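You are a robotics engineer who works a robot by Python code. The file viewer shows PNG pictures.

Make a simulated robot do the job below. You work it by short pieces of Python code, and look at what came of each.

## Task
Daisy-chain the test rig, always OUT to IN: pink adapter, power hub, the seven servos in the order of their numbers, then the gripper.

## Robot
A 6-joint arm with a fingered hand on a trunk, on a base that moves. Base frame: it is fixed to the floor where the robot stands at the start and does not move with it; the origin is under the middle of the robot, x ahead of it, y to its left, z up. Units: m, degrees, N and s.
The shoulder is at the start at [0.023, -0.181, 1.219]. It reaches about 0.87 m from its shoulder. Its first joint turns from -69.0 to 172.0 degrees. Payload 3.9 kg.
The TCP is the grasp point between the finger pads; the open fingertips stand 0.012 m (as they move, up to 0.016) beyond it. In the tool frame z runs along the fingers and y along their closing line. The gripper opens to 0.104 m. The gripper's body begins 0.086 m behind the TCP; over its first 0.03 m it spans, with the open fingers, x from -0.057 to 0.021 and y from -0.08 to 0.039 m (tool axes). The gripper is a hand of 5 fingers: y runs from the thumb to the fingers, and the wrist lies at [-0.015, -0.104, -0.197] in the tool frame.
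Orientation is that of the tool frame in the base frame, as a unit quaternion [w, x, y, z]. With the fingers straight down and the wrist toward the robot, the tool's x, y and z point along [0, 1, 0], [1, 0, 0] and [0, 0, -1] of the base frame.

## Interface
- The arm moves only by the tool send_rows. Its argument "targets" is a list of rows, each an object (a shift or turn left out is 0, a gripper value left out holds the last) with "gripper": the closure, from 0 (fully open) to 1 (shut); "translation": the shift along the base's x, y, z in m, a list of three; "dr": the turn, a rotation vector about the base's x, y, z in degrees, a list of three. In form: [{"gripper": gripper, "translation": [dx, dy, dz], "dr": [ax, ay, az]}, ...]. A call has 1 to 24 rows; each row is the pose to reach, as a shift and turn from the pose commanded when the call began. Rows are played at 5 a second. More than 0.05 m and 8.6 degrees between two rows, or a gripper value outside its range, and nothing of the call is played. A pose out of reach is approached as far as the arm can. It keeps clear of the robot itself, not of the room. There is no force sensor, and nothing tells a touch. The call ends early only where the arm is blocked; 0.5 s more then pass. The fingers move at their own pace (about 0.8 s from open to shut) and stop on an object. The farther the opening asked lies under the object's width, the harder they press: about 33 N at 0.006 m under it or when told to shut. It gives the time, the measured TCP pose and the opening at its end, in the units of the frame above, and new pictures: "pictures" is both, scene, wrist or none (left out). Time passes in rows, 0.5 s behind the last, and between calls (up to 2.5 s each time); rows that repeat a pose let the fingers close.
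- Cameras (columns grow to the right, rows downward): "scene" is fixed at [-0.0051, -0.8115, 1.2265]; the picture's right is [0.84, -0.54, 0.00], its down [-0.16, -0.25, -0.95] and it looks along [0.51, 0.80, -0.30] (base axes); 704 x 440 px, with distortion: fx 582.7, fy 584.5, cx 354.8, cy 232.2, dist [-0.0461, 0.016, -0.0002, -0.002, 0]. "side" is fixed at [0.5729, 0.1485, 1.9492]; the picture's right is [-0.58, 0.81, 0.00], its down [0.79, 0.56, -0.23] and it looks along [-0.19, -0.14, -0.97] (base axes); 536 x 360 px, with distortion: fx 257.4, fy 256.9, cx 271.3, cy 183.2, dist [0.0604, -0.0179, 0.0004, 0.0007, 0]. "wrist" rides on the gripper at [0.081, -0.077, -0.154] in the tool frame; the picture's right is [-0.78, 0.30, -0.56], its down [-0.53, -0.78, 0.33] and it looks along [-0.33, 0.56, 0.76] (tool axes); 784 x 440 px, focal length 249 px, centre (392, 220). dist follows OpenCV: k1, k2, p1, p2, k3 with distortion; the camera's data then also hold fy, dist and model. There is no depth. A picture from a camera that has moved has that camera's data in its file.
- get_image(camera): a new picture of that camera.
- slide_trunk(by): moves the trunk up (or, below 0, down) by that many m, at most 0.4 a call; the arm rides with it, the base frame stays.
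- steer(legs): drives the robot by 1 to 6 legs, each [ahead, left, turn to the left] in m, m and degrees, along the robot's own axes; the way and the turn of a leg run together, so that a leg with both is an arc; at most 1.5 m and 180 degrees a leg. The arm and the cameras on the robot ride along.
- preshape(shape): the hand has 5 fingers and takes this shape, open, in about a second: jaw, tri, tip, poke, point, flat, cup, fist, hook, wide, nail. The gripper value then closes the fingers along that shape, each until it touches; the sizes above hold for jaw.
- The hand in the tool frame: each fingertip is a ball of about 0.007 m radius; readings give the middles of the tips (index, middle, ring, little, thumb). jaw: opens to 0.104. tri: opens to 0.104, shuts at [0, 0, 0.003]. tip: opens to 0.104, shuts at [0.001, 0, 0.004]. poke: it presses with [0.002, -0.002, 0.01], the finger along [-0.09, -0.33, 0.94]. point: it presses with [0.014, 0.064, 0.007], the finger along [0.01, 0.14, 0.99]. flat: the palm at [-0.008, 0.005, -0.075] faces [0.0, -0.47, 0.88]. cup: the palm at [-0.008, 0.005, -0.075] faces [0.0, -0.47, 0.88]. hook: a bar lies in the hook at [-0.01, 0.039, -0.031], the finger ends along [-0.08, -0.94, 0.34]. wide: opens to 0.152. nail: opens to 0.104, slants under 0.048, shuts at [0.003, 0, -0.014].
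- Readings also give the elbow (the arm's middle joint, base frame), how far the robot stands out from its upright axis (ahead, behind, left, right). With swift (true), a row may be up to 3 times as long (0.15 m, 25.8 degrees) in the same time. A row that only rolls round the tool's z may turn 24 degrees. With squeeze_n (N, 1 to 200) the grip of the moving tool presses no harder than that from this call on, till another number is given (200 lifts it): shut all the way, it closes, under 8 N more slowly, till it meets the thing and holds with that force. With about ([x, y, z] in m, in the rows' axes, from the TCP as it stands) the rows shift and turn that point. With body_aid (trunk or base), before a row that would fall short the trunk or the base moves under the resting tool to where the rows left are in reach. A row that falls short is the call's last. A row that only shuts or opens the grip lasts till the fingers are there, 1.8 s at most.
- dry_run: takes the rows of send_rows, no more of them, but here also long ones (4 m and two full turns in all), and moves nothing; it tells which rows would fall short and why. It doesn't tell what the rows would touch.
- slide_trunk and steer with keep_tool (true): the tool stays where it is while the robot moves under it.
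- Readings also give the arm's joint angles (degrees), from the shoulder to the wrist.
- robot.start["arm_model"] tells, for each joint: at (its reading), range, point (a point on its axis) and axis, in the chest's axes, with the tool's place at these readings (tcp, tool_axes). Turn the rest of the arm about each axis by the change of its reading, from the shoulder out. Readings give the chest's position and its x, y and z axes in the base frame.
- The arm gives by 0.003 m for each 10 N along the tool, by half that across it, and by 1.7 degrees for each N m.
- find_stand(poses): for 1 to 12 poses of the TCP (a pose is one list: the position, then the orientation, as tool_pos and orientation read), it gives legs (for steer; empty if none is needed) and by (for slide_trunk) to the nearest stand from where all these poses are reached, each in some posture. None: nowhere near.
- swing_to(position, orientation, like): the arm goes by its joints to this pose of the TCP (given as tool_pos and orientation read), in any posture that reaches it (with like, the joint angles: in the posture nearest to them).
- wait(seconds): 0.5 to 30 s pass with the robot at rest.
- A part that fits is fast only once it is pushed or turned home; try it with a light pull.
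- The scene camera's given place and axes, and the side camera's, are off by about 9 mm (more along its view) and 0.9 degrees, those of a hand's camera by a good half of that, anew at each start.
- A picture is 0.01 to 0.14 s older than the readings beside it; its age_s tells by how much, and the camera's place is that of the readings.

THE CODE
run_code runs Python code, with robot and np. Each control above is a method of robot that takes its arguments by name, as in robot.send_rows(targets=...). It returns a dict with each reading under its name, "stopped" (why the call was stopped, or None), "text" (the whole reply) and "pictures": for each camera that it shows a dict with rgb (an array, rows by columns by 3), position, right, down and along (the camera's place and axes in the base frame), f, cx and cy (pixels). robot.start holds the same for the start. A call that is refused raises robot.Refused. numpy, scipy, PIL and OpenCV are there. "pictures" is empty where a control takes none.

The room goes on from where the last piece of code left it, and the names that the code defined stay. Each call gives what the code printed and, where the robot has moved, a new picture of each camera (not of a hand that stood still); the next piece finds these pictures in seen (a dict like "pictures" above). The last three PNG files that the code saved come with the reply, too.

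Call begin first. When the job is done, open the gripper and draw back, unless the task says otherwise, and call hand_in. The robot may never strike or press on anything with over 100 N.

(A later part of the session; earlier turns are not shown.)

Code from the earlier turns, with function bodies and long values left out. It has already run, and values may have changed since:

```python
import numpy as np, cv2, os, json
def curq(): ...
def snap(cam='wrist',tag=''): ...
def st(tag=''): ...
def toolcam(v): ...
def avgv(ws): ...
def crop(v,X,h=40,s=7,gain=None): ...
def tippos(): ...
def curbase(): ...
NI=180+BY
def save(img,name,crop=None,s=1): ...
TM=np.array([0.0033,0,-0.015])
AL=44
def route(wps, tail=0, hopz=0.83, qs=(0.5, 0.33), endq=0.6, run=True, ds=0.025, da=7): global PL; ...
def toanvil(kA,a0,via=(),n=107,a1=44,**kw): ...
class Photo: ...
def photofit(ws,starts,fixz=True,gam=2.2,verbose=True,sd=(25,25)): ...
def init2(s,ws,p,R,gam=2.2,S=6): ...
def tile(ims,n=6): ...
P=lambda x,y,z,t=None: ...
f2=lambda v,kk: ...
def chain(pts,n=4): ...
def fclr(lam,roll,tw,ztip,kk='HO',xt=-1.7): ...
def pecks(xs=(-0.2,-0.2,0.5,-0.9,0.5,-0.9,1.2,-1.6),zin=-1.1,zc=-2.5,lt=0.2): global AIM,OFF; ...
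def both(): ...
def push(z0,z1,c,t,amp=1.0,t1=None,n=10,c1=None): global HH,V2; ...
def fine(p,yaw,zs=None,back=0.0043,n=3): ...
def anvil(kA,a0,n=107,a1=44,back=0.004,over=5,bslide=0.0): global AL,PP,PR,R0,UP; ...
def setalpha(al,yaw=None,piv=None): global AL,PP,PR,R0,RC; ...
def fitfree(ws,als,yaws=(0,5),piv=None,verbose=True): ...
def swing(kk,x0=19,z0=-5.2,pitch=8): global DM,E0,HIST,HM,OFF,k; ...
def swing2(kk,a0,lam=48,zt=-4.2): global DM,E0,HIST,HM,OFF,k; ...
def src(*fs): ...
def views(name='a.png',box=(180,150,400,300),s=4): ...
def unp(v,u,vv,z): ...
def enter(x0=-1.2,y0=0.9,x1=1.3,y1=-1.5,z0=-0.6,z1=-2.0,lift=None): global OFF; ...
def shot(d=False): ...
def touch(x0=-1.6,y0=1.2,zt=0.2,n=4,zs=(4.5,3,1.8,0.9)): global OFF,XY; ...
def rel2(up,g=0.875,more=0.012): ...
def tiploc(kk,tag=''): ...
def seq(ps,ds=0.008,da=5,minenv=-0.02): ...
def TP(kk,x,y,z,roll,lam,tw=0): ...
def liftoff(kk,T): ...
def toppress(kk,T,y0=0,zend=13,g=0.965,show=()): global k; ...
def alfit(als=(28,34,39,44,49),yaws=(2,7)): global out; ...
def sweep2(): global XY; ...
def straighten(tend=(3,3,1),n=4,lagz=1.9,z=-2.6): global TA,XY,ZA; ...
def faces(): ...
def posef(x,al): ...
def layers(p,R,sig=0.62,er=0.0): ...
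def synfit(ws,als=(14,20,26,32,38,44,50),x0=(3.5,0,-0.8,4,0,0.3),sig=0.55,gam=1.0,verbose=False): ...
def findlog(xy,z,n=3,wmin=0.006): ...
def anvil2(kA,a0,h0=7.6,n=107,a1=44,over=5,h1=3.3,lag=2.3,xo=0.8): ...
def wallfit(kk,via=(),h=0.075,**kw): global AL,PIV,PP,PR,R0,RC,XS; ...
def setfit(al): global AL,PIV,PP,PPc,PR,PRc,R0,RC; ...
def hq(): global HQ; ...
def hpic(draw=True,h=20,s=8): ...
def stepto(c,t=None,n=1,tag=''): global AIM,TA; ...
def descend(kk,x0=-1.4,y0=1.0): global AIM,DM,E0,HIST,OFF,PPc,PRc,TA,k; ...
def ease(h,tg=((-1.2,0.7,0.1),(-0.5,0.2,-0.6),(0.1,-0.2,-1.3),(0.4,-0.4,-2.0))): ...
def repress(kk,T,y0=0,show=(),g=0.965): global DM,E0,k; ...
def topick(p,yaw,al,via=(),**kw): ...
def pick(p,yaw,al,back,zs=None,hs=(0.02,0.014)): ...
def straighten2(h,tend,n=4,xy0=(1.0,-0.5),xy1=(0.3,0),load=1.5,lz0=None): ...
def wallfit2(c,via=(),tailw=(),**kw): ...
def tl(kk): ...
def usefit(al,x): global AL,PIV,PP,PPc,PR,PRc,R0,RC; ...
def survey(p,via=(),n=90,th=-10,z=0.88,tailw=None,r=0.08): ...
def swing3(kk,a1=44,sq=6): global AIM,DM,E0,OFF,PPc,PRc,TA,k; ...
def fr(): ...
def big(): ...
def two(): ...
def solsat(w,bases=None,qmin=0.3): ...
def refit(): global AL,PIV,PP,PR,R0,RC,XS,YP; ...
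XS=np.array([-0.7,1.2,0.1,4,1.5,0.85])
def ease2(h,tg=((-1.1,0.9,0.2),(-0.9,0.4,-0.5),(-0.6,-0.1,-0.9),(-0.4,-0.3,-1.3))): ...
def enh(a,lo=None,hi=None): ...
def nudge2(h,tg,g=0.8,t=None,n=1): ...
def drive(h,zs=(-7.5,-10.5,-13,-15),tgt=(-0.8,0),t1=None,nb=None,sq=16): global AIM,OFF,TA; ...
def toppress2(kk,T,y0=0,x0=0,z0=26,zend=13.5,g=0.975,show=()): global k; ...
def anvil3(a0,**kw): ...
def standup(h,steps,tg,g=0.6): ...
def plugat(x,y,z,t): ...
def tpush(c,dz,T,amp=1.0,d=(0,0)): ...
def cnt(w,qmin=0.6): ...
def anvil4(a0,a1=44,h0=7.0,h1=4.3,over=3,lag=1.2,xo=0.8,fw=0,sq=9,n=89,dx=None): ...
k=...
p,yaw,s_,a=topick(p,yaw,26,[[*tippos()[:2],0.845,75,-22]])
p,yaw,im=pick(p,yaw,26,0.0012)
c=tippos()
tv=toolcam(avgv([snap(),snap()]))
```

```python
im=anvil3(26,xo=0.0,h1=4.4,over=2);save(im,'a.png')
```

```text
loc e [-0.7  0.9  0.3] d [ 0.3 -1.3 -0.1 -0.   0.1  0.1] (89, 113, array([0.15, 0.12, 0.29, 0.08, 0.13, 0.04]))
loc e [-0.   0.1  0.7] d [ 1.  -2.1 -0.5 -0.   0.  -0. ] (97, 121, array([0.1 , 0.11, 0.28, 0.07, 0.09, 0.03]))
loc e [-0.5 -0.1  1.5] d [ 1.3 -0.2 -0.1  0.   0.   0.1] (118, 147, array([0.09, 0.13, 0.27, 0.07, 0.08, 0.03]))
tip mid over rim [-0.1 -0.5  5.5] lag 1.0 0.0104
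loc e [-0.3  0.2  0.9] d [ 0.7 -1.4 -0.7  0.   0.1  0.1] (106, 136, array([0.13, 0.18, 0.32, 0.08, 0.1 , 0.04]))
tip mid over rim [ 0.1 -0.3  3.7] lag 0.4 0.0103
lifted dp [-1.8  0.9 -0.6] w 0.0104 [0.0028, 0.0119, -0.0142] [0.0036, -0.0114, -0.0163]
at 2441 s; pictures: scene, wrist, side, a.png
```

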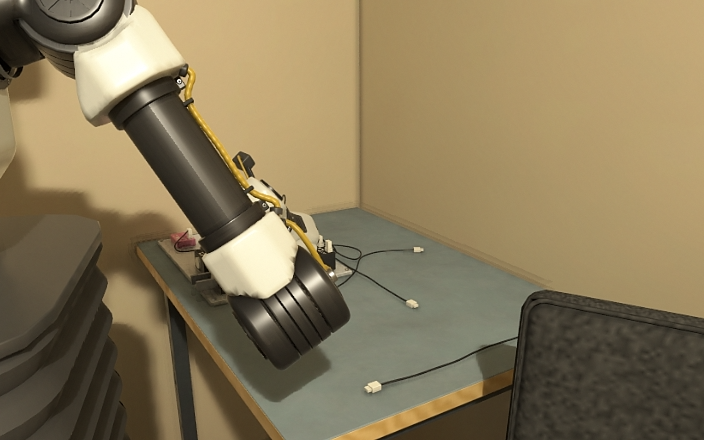

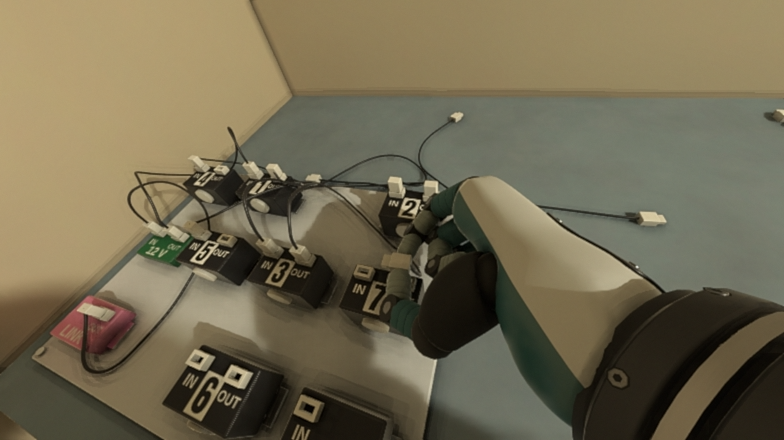

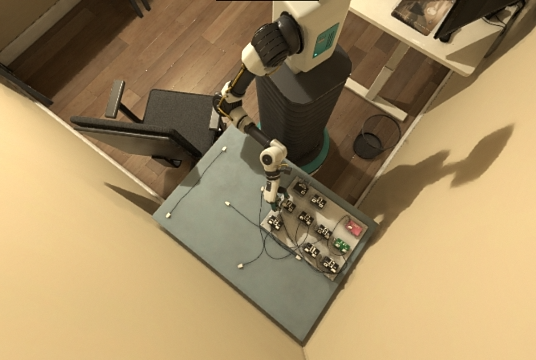

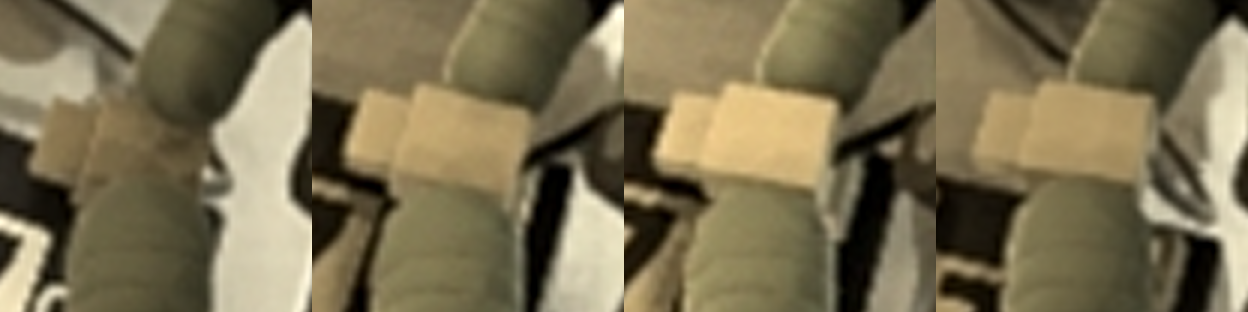

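```python
ZP=0.1;kk='4O'
im=wallfit2((0.50,0.33,0.975),via=[[0.42,0.12,0.94,100,-35],[0.45,0.22,0.98,145,5]],tailw=tl(kk));save(im,'a.png');print(AL,np.round(XS,1),curbase())
```

```text
base [-0.09 -0.16 70.1   1.25] poses 0 11 u 0.92 [-20.  32. 116. -14. -53. 115.] [ 35.  15.  90.  -3. -86.  -6.]
base [-0.1  -0.16 84.53  1.25] poses 11 24 u 1.27 [ 14.  47. 103.  18. -85.  19.] [ 34.  23.  51. -18. -37. -15.]
planned in 9 s
hop to [-0.1   -0.163 84.8    1.248] want [-0.102 -0.16  84.528  1.25 ] u 0.94 tool moved [-3.7  0.9 -1.7] q [ 14.  48. 104.  18. -86.  20.]
hover dp [2.1 0.1 0.5] w 0.0104 [0.0028, 0.0119, -0.0142] [0.0036, -0.0114, -0.0163]
26:583 32:537 38:521 44:493 50:500 56:605 | alpha 45.9 x [ 0.7 -0.6  0.8  2.1  2.7  0.8]
YP -0.2500000000000002
45.85597941779326 [ 0.7 -0.6  0.8  2.1  2.7  0.8] [-0.1003 -0.1631 84.7     1.2483]
at 2452 s; pictures: scene, wrist, side, a.png
```

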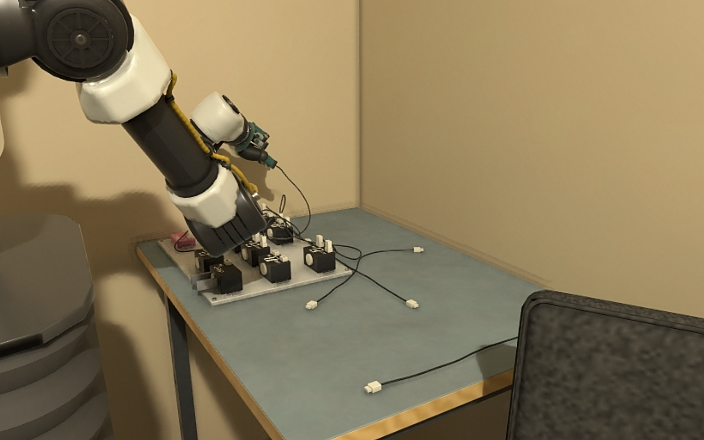

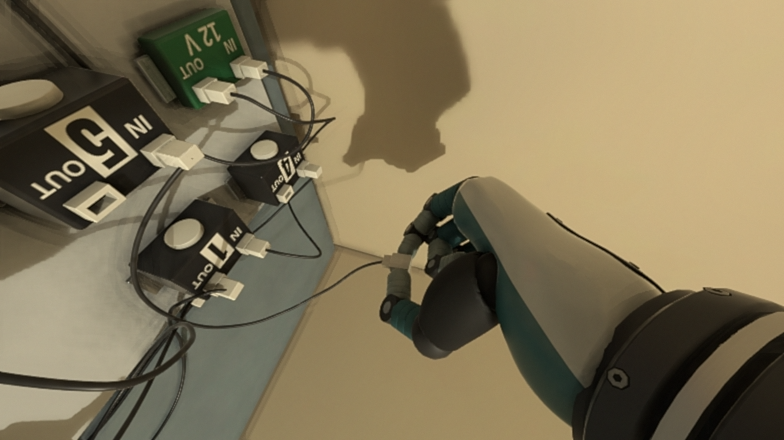

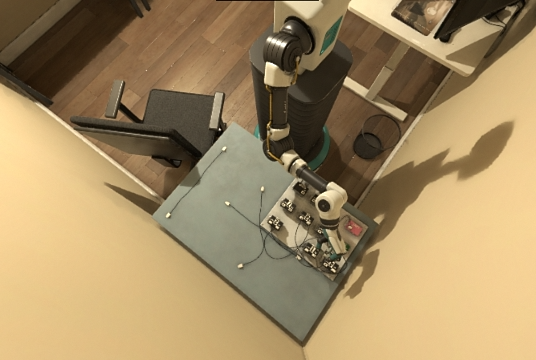

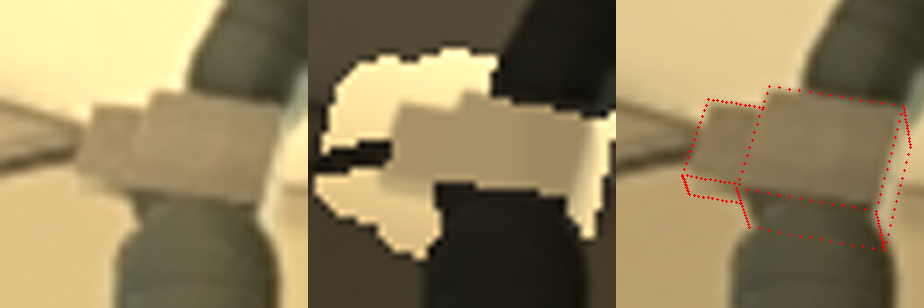

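```python
route([[0.515,0.372,0.945,NI,55]]+tl(kk),tail=3,hopz=0.86,endq=0.75);st();im=refit();save(im,'a.png');print(AL,np.round(XS,1))
```

```text
same stand, u 1.3
planned in 0 s
 dp [2.4 0.7 2.7] w 0.0104 [0.0028, 0.0119, -0.0142] [0.0036, -0.0114, -0.0163]
26:427 32:366 38:345 44:322 50:318 56:480 | alpha 47.1 x [ 0.5 -0.9  0.6  2.3 -0.3  0.9]
YP -0.2500000000000002
47.1272831738796 [ 0.5 -0.9  0.6  2.3 -0.3  0.9]
at 2453 s; pictures: scene, wrist, side, a.png
```

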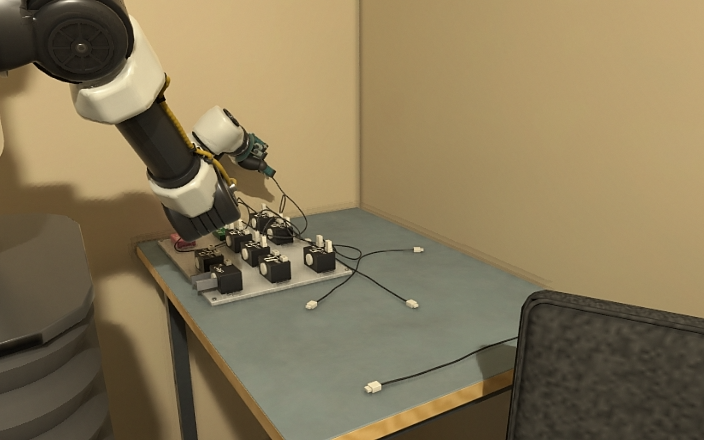

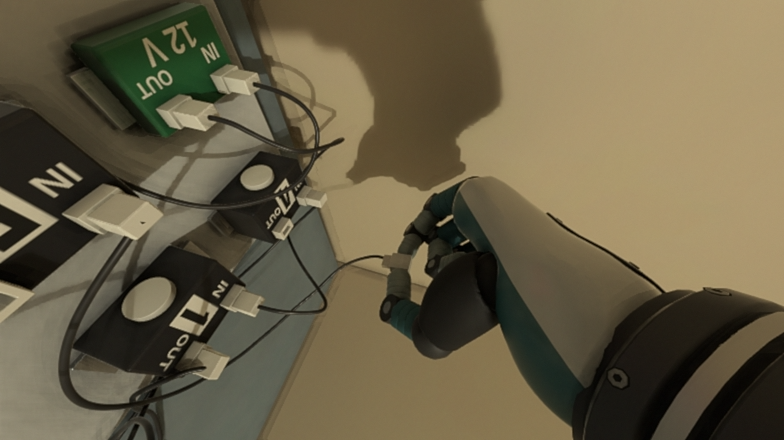

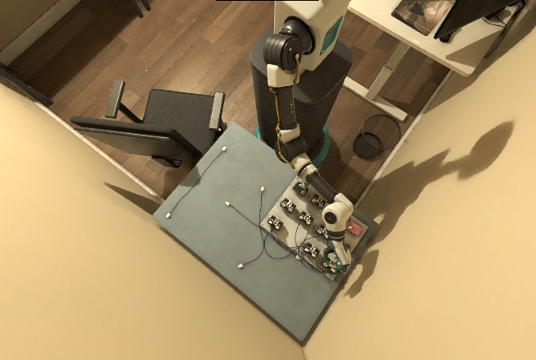

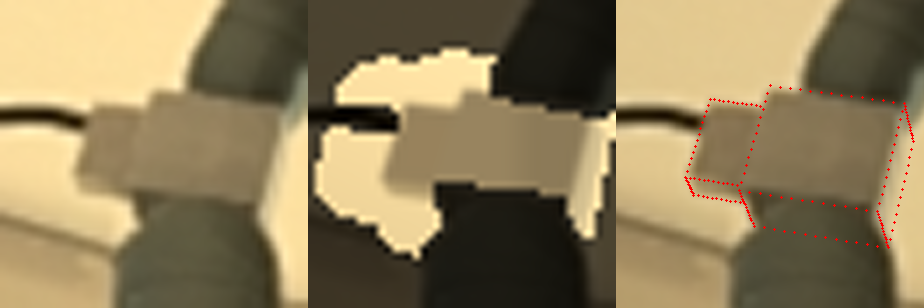

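```python
usefit(46.5,[0.6,-0.7,0.6,2.2,1.0,0.85])
TI=(6,17,0);h=descend(kk,x0=-1.4,y0=1.0);save(np.hstack([big(),np.vstack([cv2.resize(hpic(False,40,5),(384,384)),cv2.resize(f2(HQ['v'],k),(384,384))])]),'a.png')
```

```text
loc e [1.3 0.4 1.1] d [ 0.5 -1.6  0.1  0.   0.  -0. ] (41, 56, array([0.11, 0.1 , 0.17, 0.09, 0.1 , 0.06]))
 aim [-1.4  1.   9. ] hand [-1.53  0.51  8.99] lag [-0.1 -0.5  0. ] 47 0.0104
 aim [-1.3  1.4  5.6] hand [-1.9   1.33  5.54] lag [-0.6 -0.  -0.1] 43 0.0104
 aim [-0.9  1.1  3.4] hand [-0.89  0.92  2.61] lag [ 0.  -0.2 -0.8] 38 0.0104
 aim [-1.3  1.2  2.6] hand [-1.72  0.9   1.56] lag [-0.4 -0.3 -1. ] 38 0.0104
at 2459 s; pictures: scene, wrist, side, a.png
```

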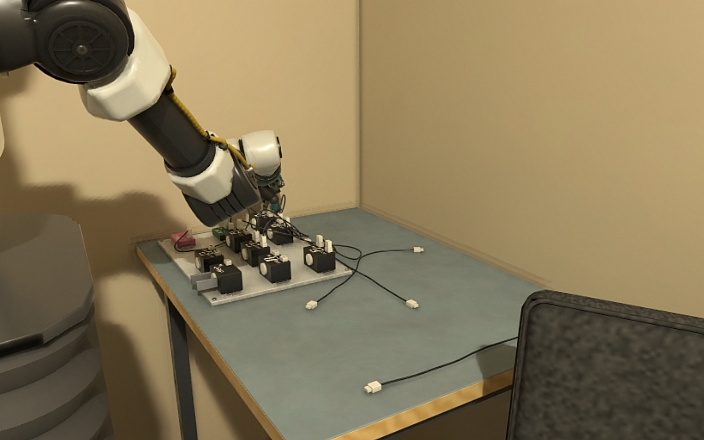

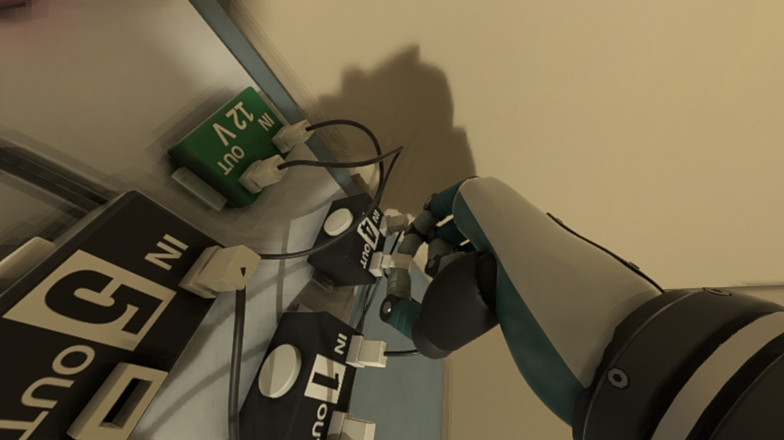

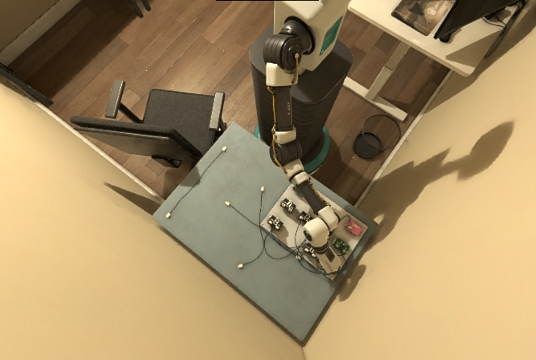

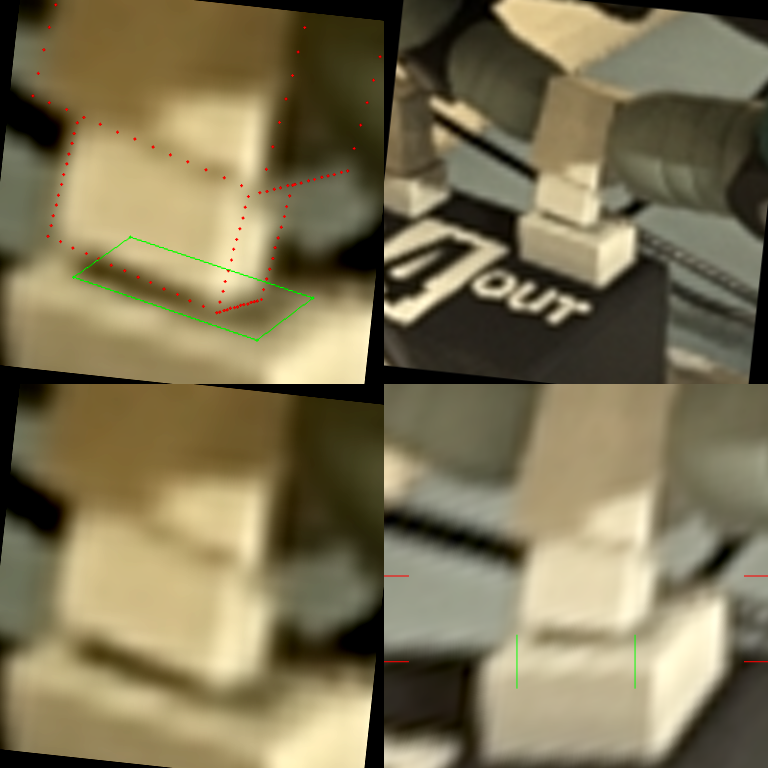

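```python
h,im=ease2(h,tg=((-1.2,0.8,0.5),(-1.0,0.4,-0.5),(-0.8,0.1,-1.2)));save(im,'a.png')
```

```text
aim [-0.8  1.1  1.6] hand [-0.81  0.42  0.74] lag [-0.  -0.6 -0.8] 42 0.0104
 aim [-0.7  0.8  0.4] hand [-1.15  0.26  0.28] lag [-0.4 -0.6 -0.1] 40 0.0104
 aim [-0.5  0.6 -0.3] hand [-0.69  0.54  0.43] lag [-0.2 -0.   0.7] 38 0.0089
at 2461 s; pictures: scene, wrist, side, a.png
```

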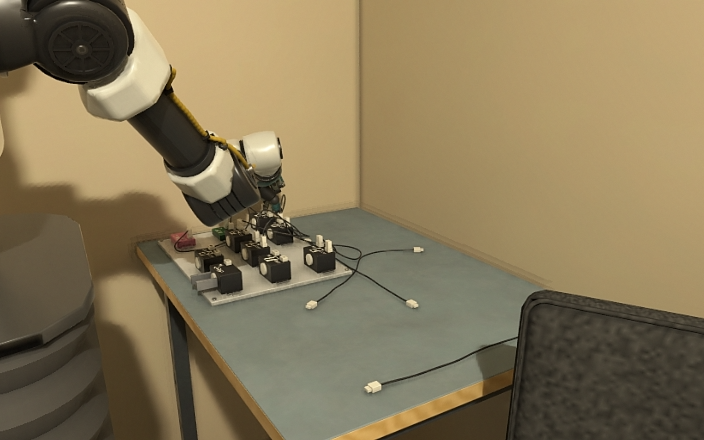

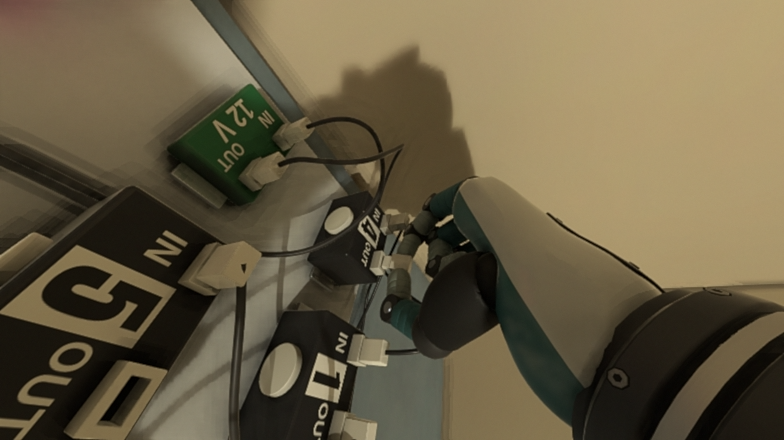

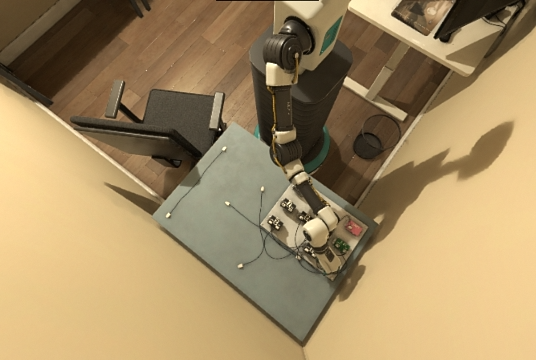

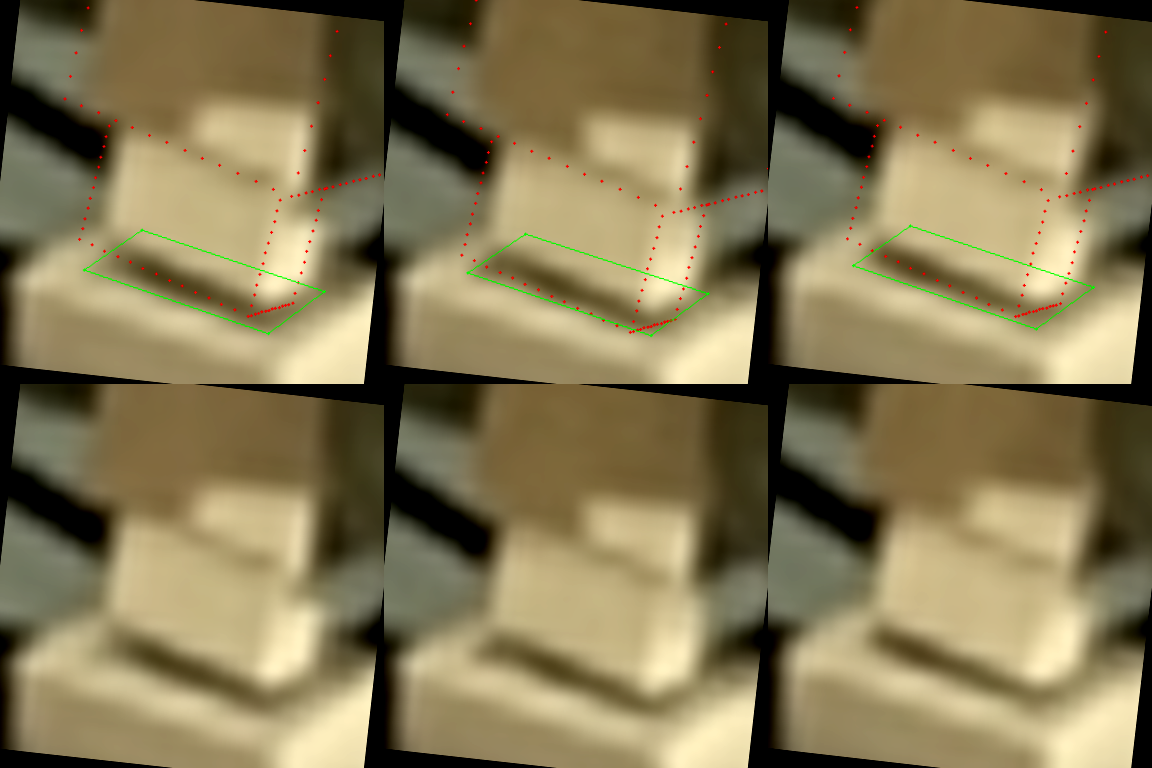

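```python
ims=[]
h=stepto(AIM+[0,0,2.2]);ims.append(big())
h=stepto(AIM+[-1.4,0,0]);ims.append(big())
h=stepto(AIM+[0,0,-1.4]);ims.append(big())
save(np.hstack(ims),'a.png')
```

```text
aim [-0.5  0.6  1.9] hand [-1.27  0.49  0.63] lag [-0.8 -0.1 -1.3] 36 0.0087
 aim [-1.9  0.6  1.9] hand [-3.46  0.95  1.79] lag [-1.6  0.4 -0.1] 37 0.0088
 aim [-1.9  0.6  0.5] hand [-3.74  1.17  0.84] lag [-1.9  0.6  0.3] 35 0.0086
at 2463 s; pictures: scene, wrist, side, a.png
```

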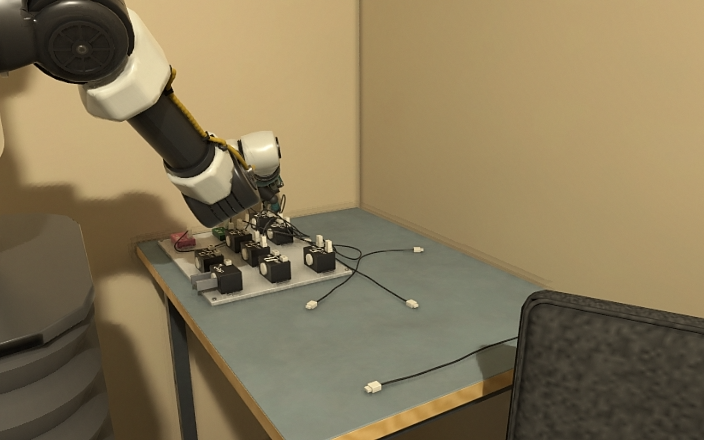

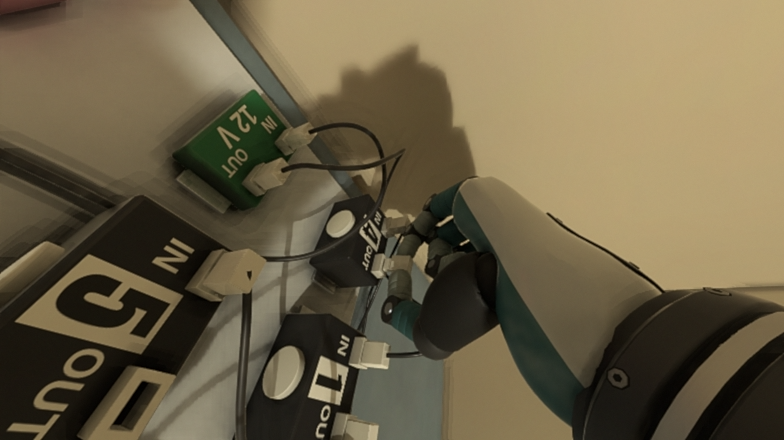

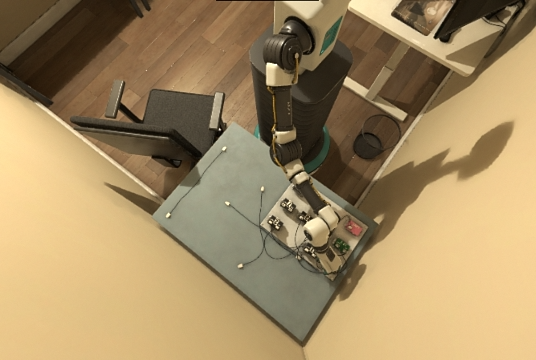

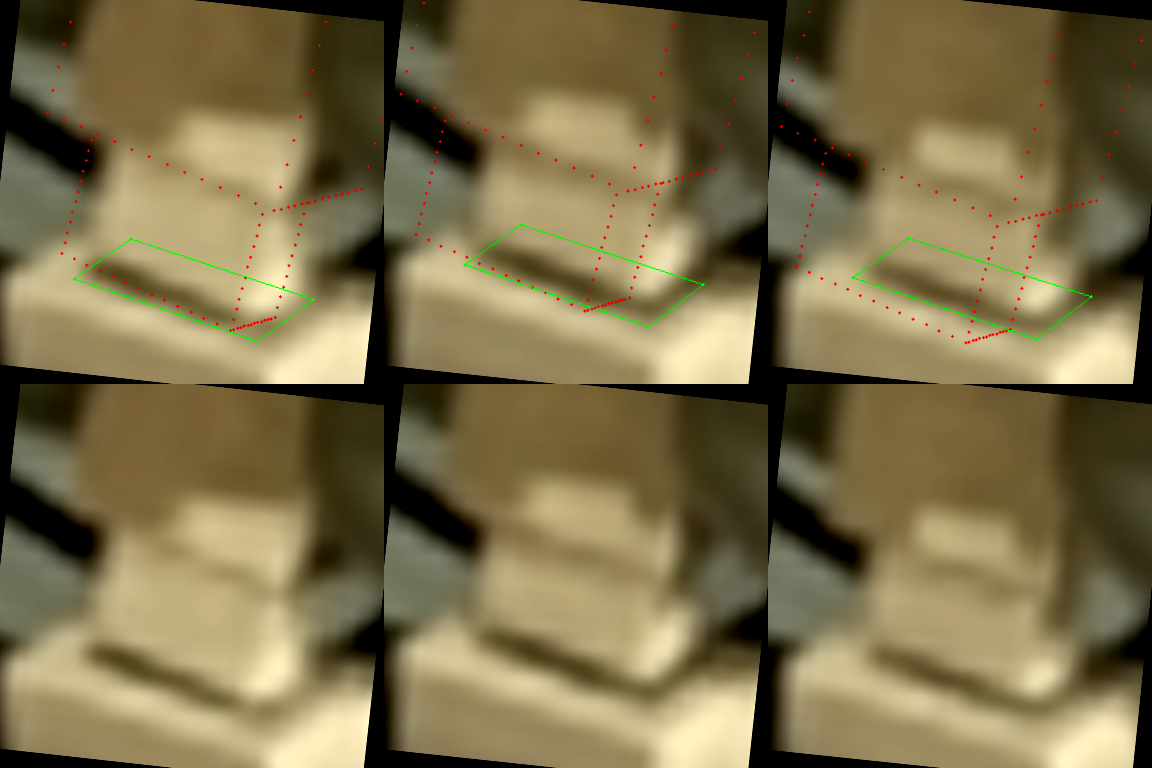

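```python
w0=cv2.resize(hpic(False,40,5),(400,400))
h=stepto(AIM+[1.5,0,4],n=2);a1=cv2.resize(hpic(True,30,7),(400,400))
h=stepto(AIM+[0,0,10],n=2);a2=cv2.resize(hpic(True,30,7),(400,400))
s0=snap('scene');sc=cv2.resize(s0['rgb'][180:260,230:350],None,fx=10,fy=10,interpolation=cv2.INTER_CUBIC)
save(np.vstack([np.hstack([w0,a1,a2]),sc]),'a.png')
```

```text
aim [-0.4  0.6  4.5] hand [-1.87  1.    3.5 ] lag [-1.5  0.4 -1. ] 41 0.0086
 aim [-0.4  0.6 14.5] hand [-1.14  0.3  14.1 ] lag [-0.8 -0.3 -0.4] 37 0.0086
at 2465 s; pictures: scene, wrist, side, a.png
```

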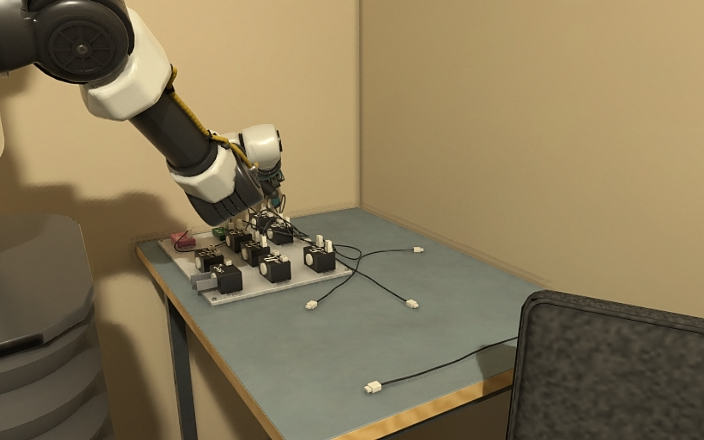

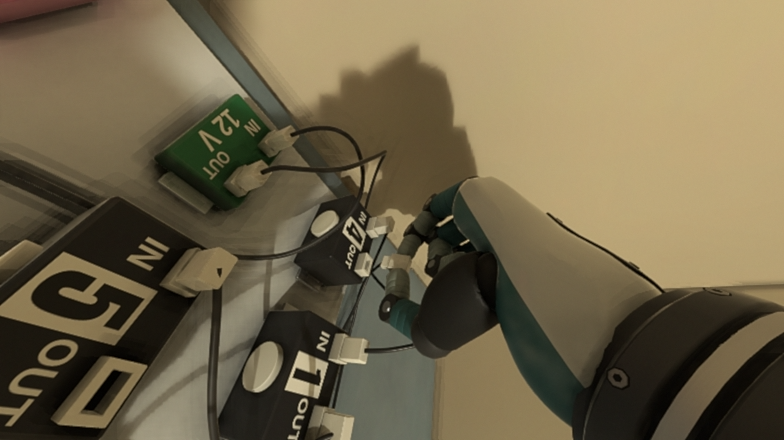

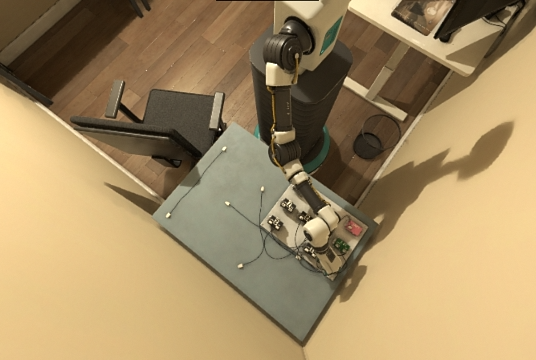

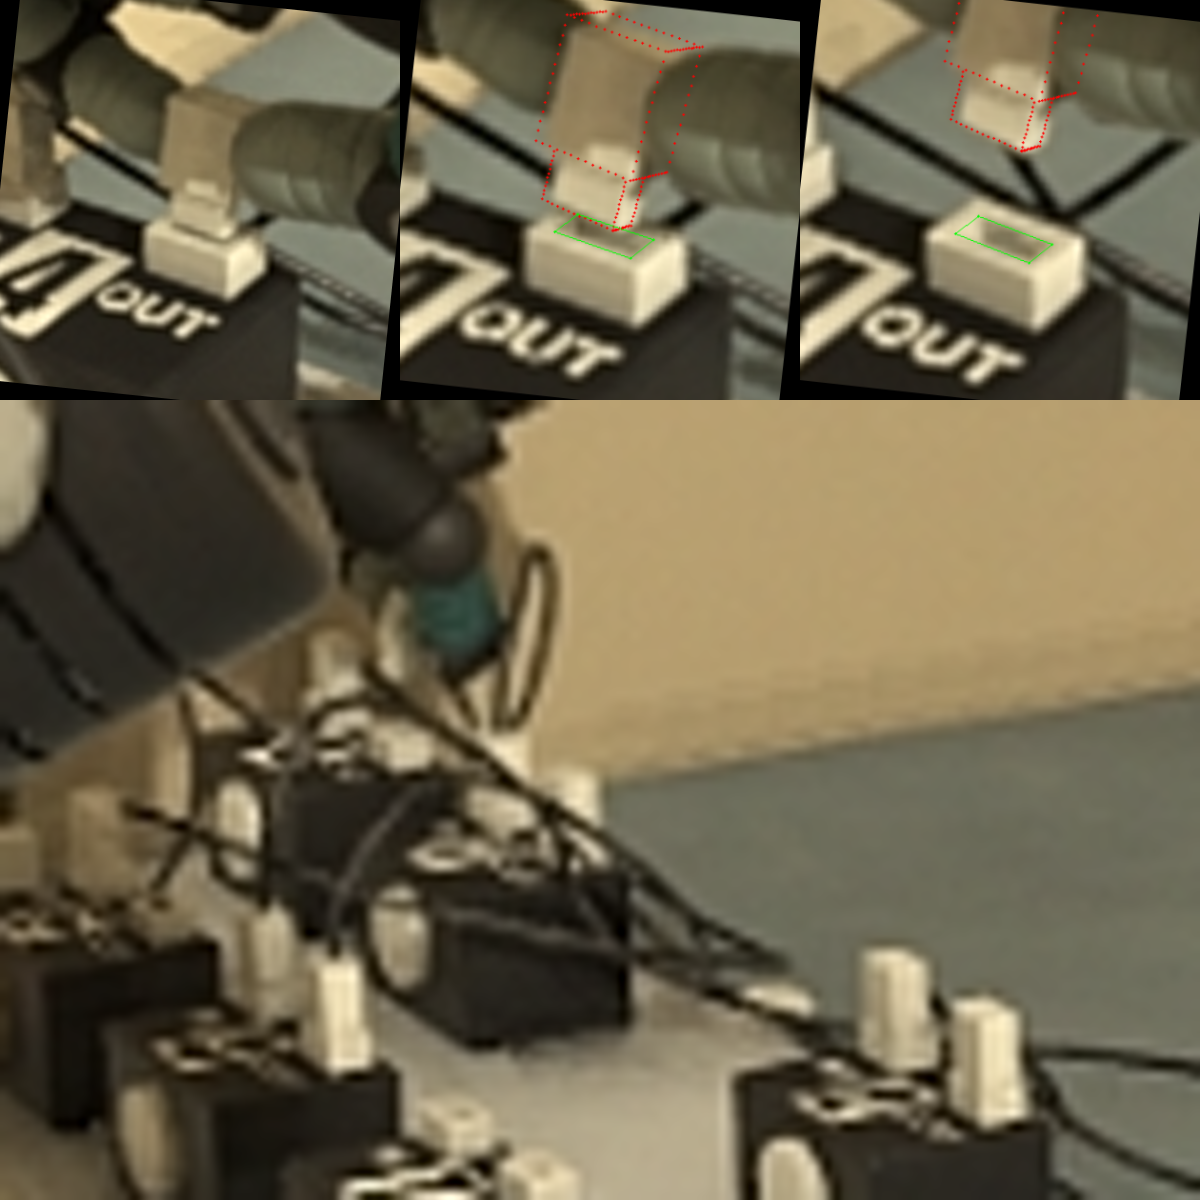

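```python
route([[0.518,0.376,0.91,NI,55],[0.515,0.372,0.945,NI,55]]+tl(kk),tail=3,hopz=0.86,endq=0.75);st();im=refit();save(im,'a.png');print(AL,np.round(XS,1))
```

```text
same stand, u 1.3
planned in 0 s
 dp [-0.2  0.7 -0.6] w 0.0086 [0.0034, 0.0109, -0.0139] [0.0034, -0.0108, -0.0152]
26:505 32:444 38:433 44:392 50:294 56:375 | alpha 50.3 x [ 1.2 -0.6  0.2  1.4 -0.4  1. ]
YP -0.0499999999999997
50.27317341198535 [ 1.2 -0.6  0.2  1.4 -0.4  1. ]
at 2467 s; pictures: scene, wrist, side, a.png
```

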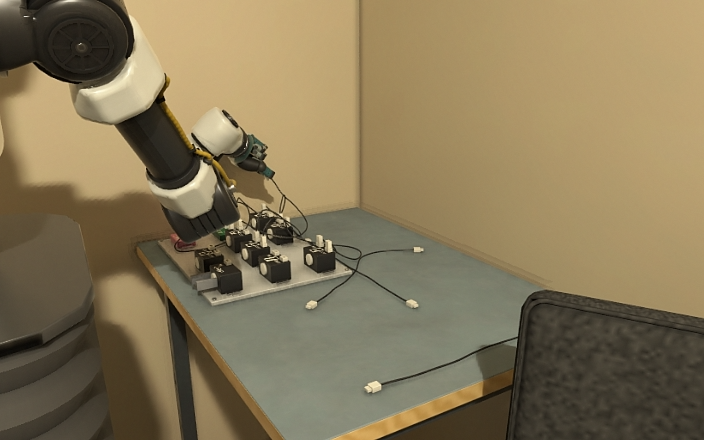

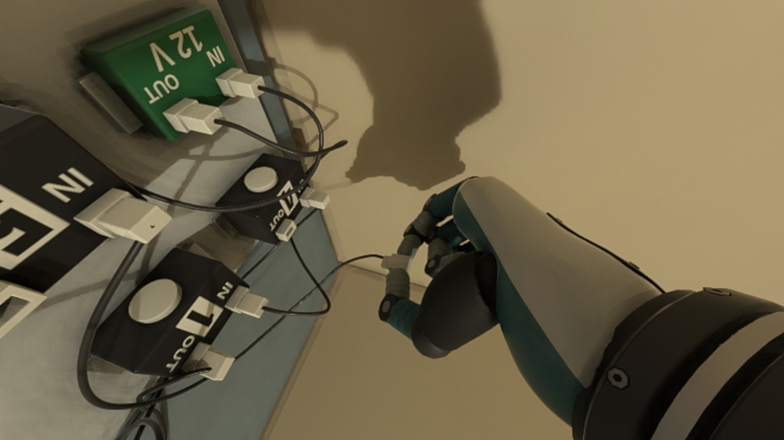

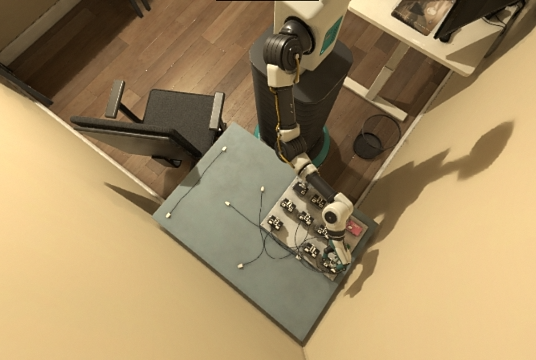

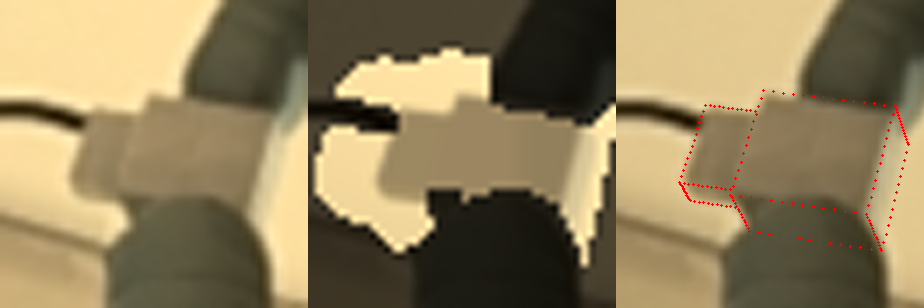

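```python
TI=(6,18,0);h=descend(kk,x0=-1.7,y0=1.0);a=big()
h,im=ease2(h,tg=((-1.7,0.9,0.9),));save(np.hstack([a,im]),'a.png')
```

```text
loc e [-0.2  1.3  1.2] d [-0.1 -0.1 -0.6  0.  -0.   0.1] (40, 56, array([0.11, 0.1 , 0.18, 0.09, 0.1 , 0.07]))
 aim [-1.7  1.   9. ] hand [-1.22  0.66  8.26] lag [ 0.5 -0.4 -0.8] 37 0.0086
 aim [-2.1  1.3  6.3] hand [-1.86  0.53  5.63] lag [ 0.2 -0.8 -0.8] 36 0.0086
 aim [-2.   1.6  4. ] hand [-1.11  0.86  3.09] lag [ 0.9 -0.8 -1. ] 37 0.0086
 aim [-2.4  1.8  2.8] hand [-1.76  0.87  1.96] lag [ 0.7 -0.9 -0.9] 39 0.0086
 aim [-2.4  1.8  1.7] hand [-1.83  1.77  1.67] lag [ 0.5 -0.  -0.1] 34 0.0086
at 2473 s; pictures: scene, wrist, side, a.png
```

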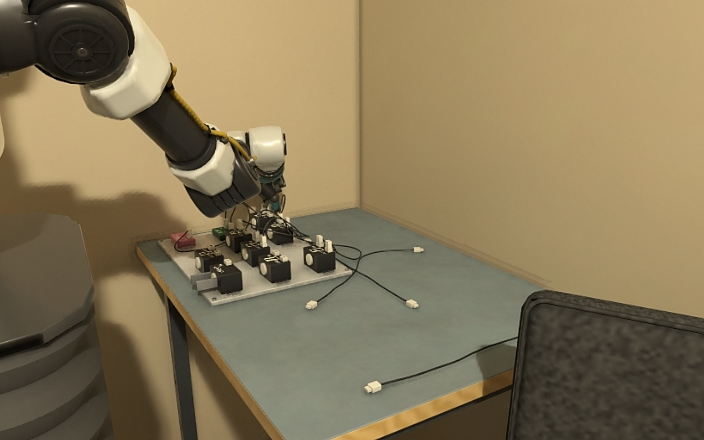

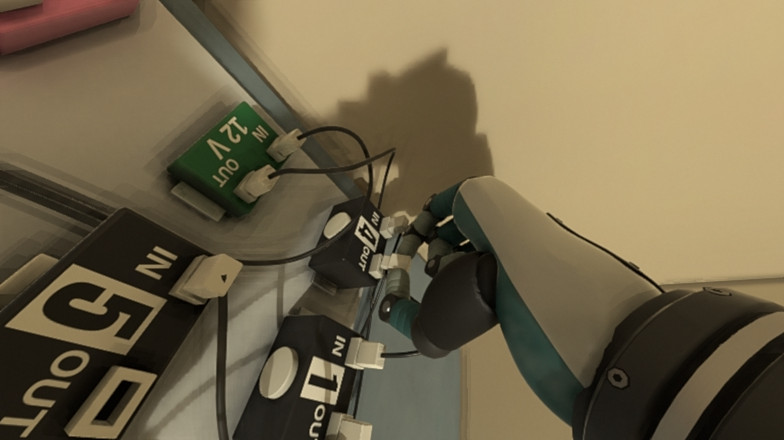

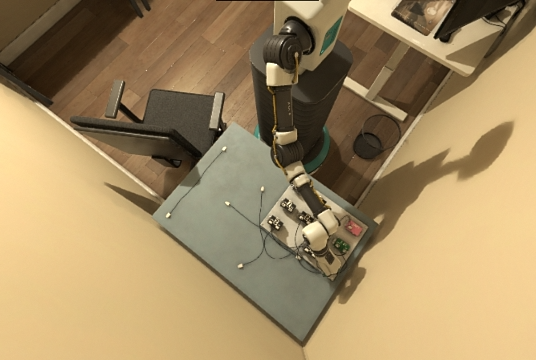

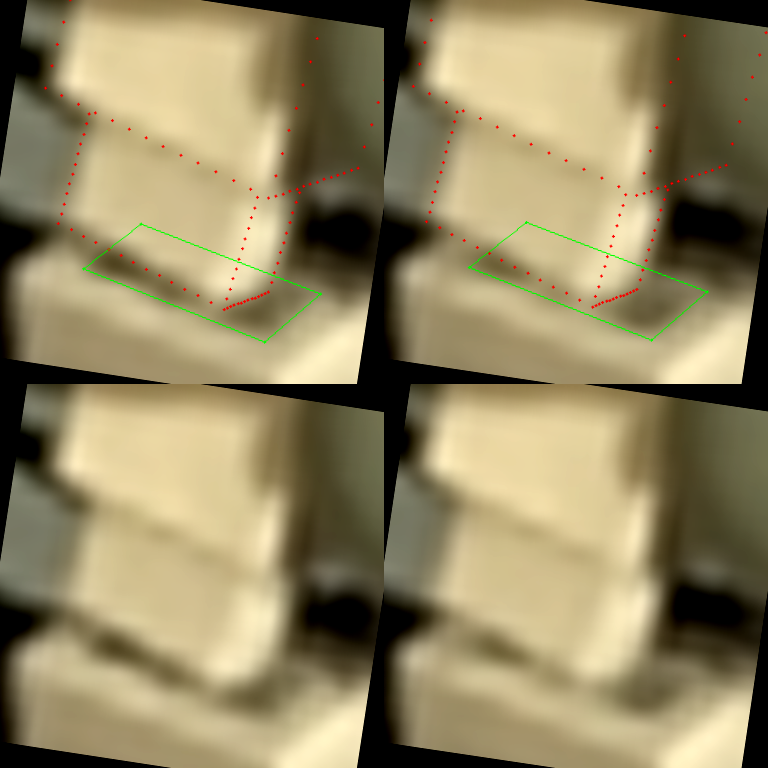

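```python
ims=[]
h=stepto(AIM+[0.1,-0.8,-0.6]);ims.append(big())
h=stepto(AIM+np.clip(0.7*(np.array([-1.6,0.7,0.1])-h),-0.9,0.9));ims.append(big())
save(np.hstack(ims),'a.png')
```

```text
aim [-2.3  1.   1.1] hand [-2.12  0.28  0.39] lag [ 0.2 -0.7 -0.8] 34 0.0086
 aim [-1.9  1.3  0.9] hand [-1.76  0.34  0.29] lag [ 0.2 -0.9 -0.7] 36 0.0085
at 2474 s; pictures: scene, wrist, side, a.png
```

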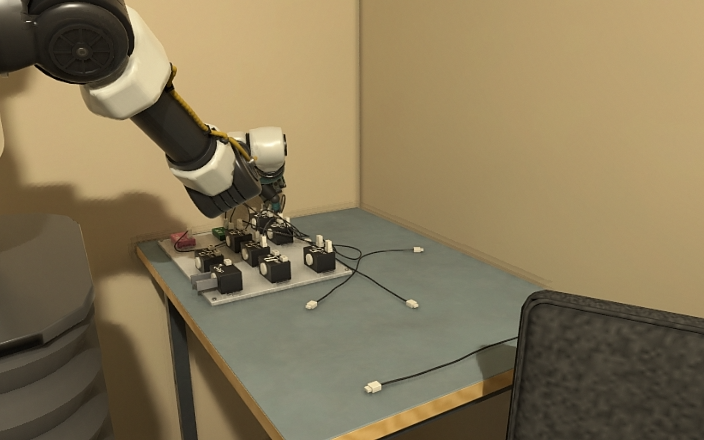

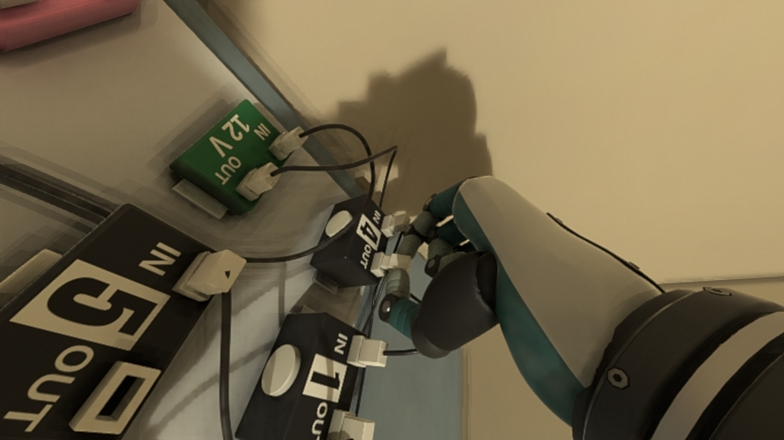

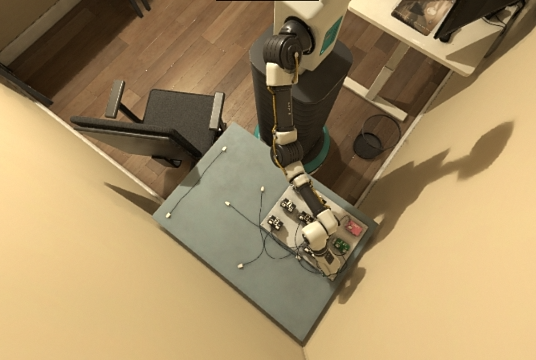

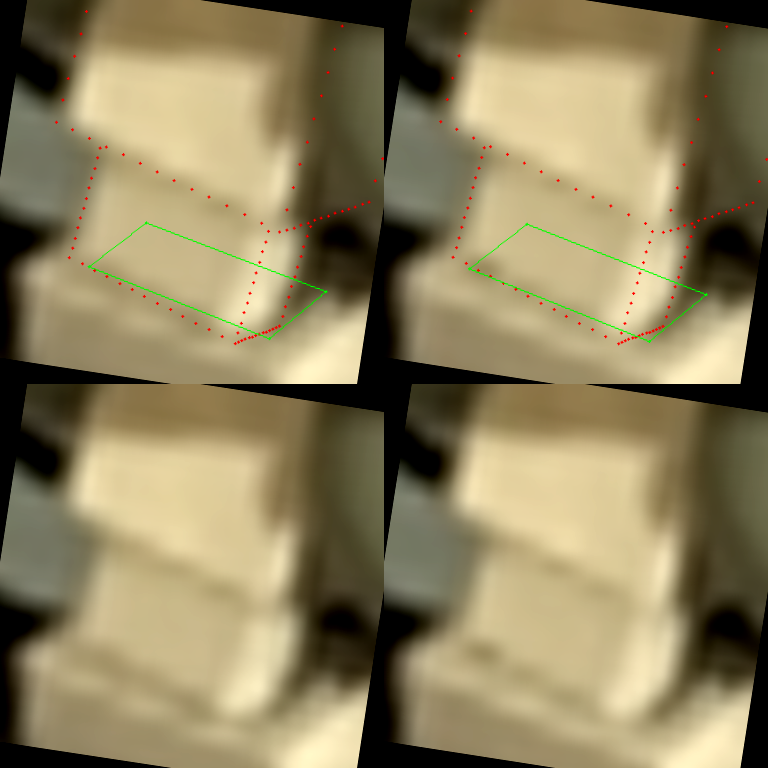

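```python
h,im=ease2(h,tg=((-1.3,0.3,-0.5),(-1.0,0.1,-1.3)));save(im,'a.png')
```

```text
aim [-1.4  1.2  0.1] hand [-1.59  0.38  0.32] lag [-0.1 -0.9  0.1] 34 0.0086
 aim [-1.   1.  -0.7] hand [-0.26  0.65  0.05] lag [ 0.8 -0.4  0.7] 37 0.0086
at 2474 s; pictures: scene, wrist, side, a.png
```

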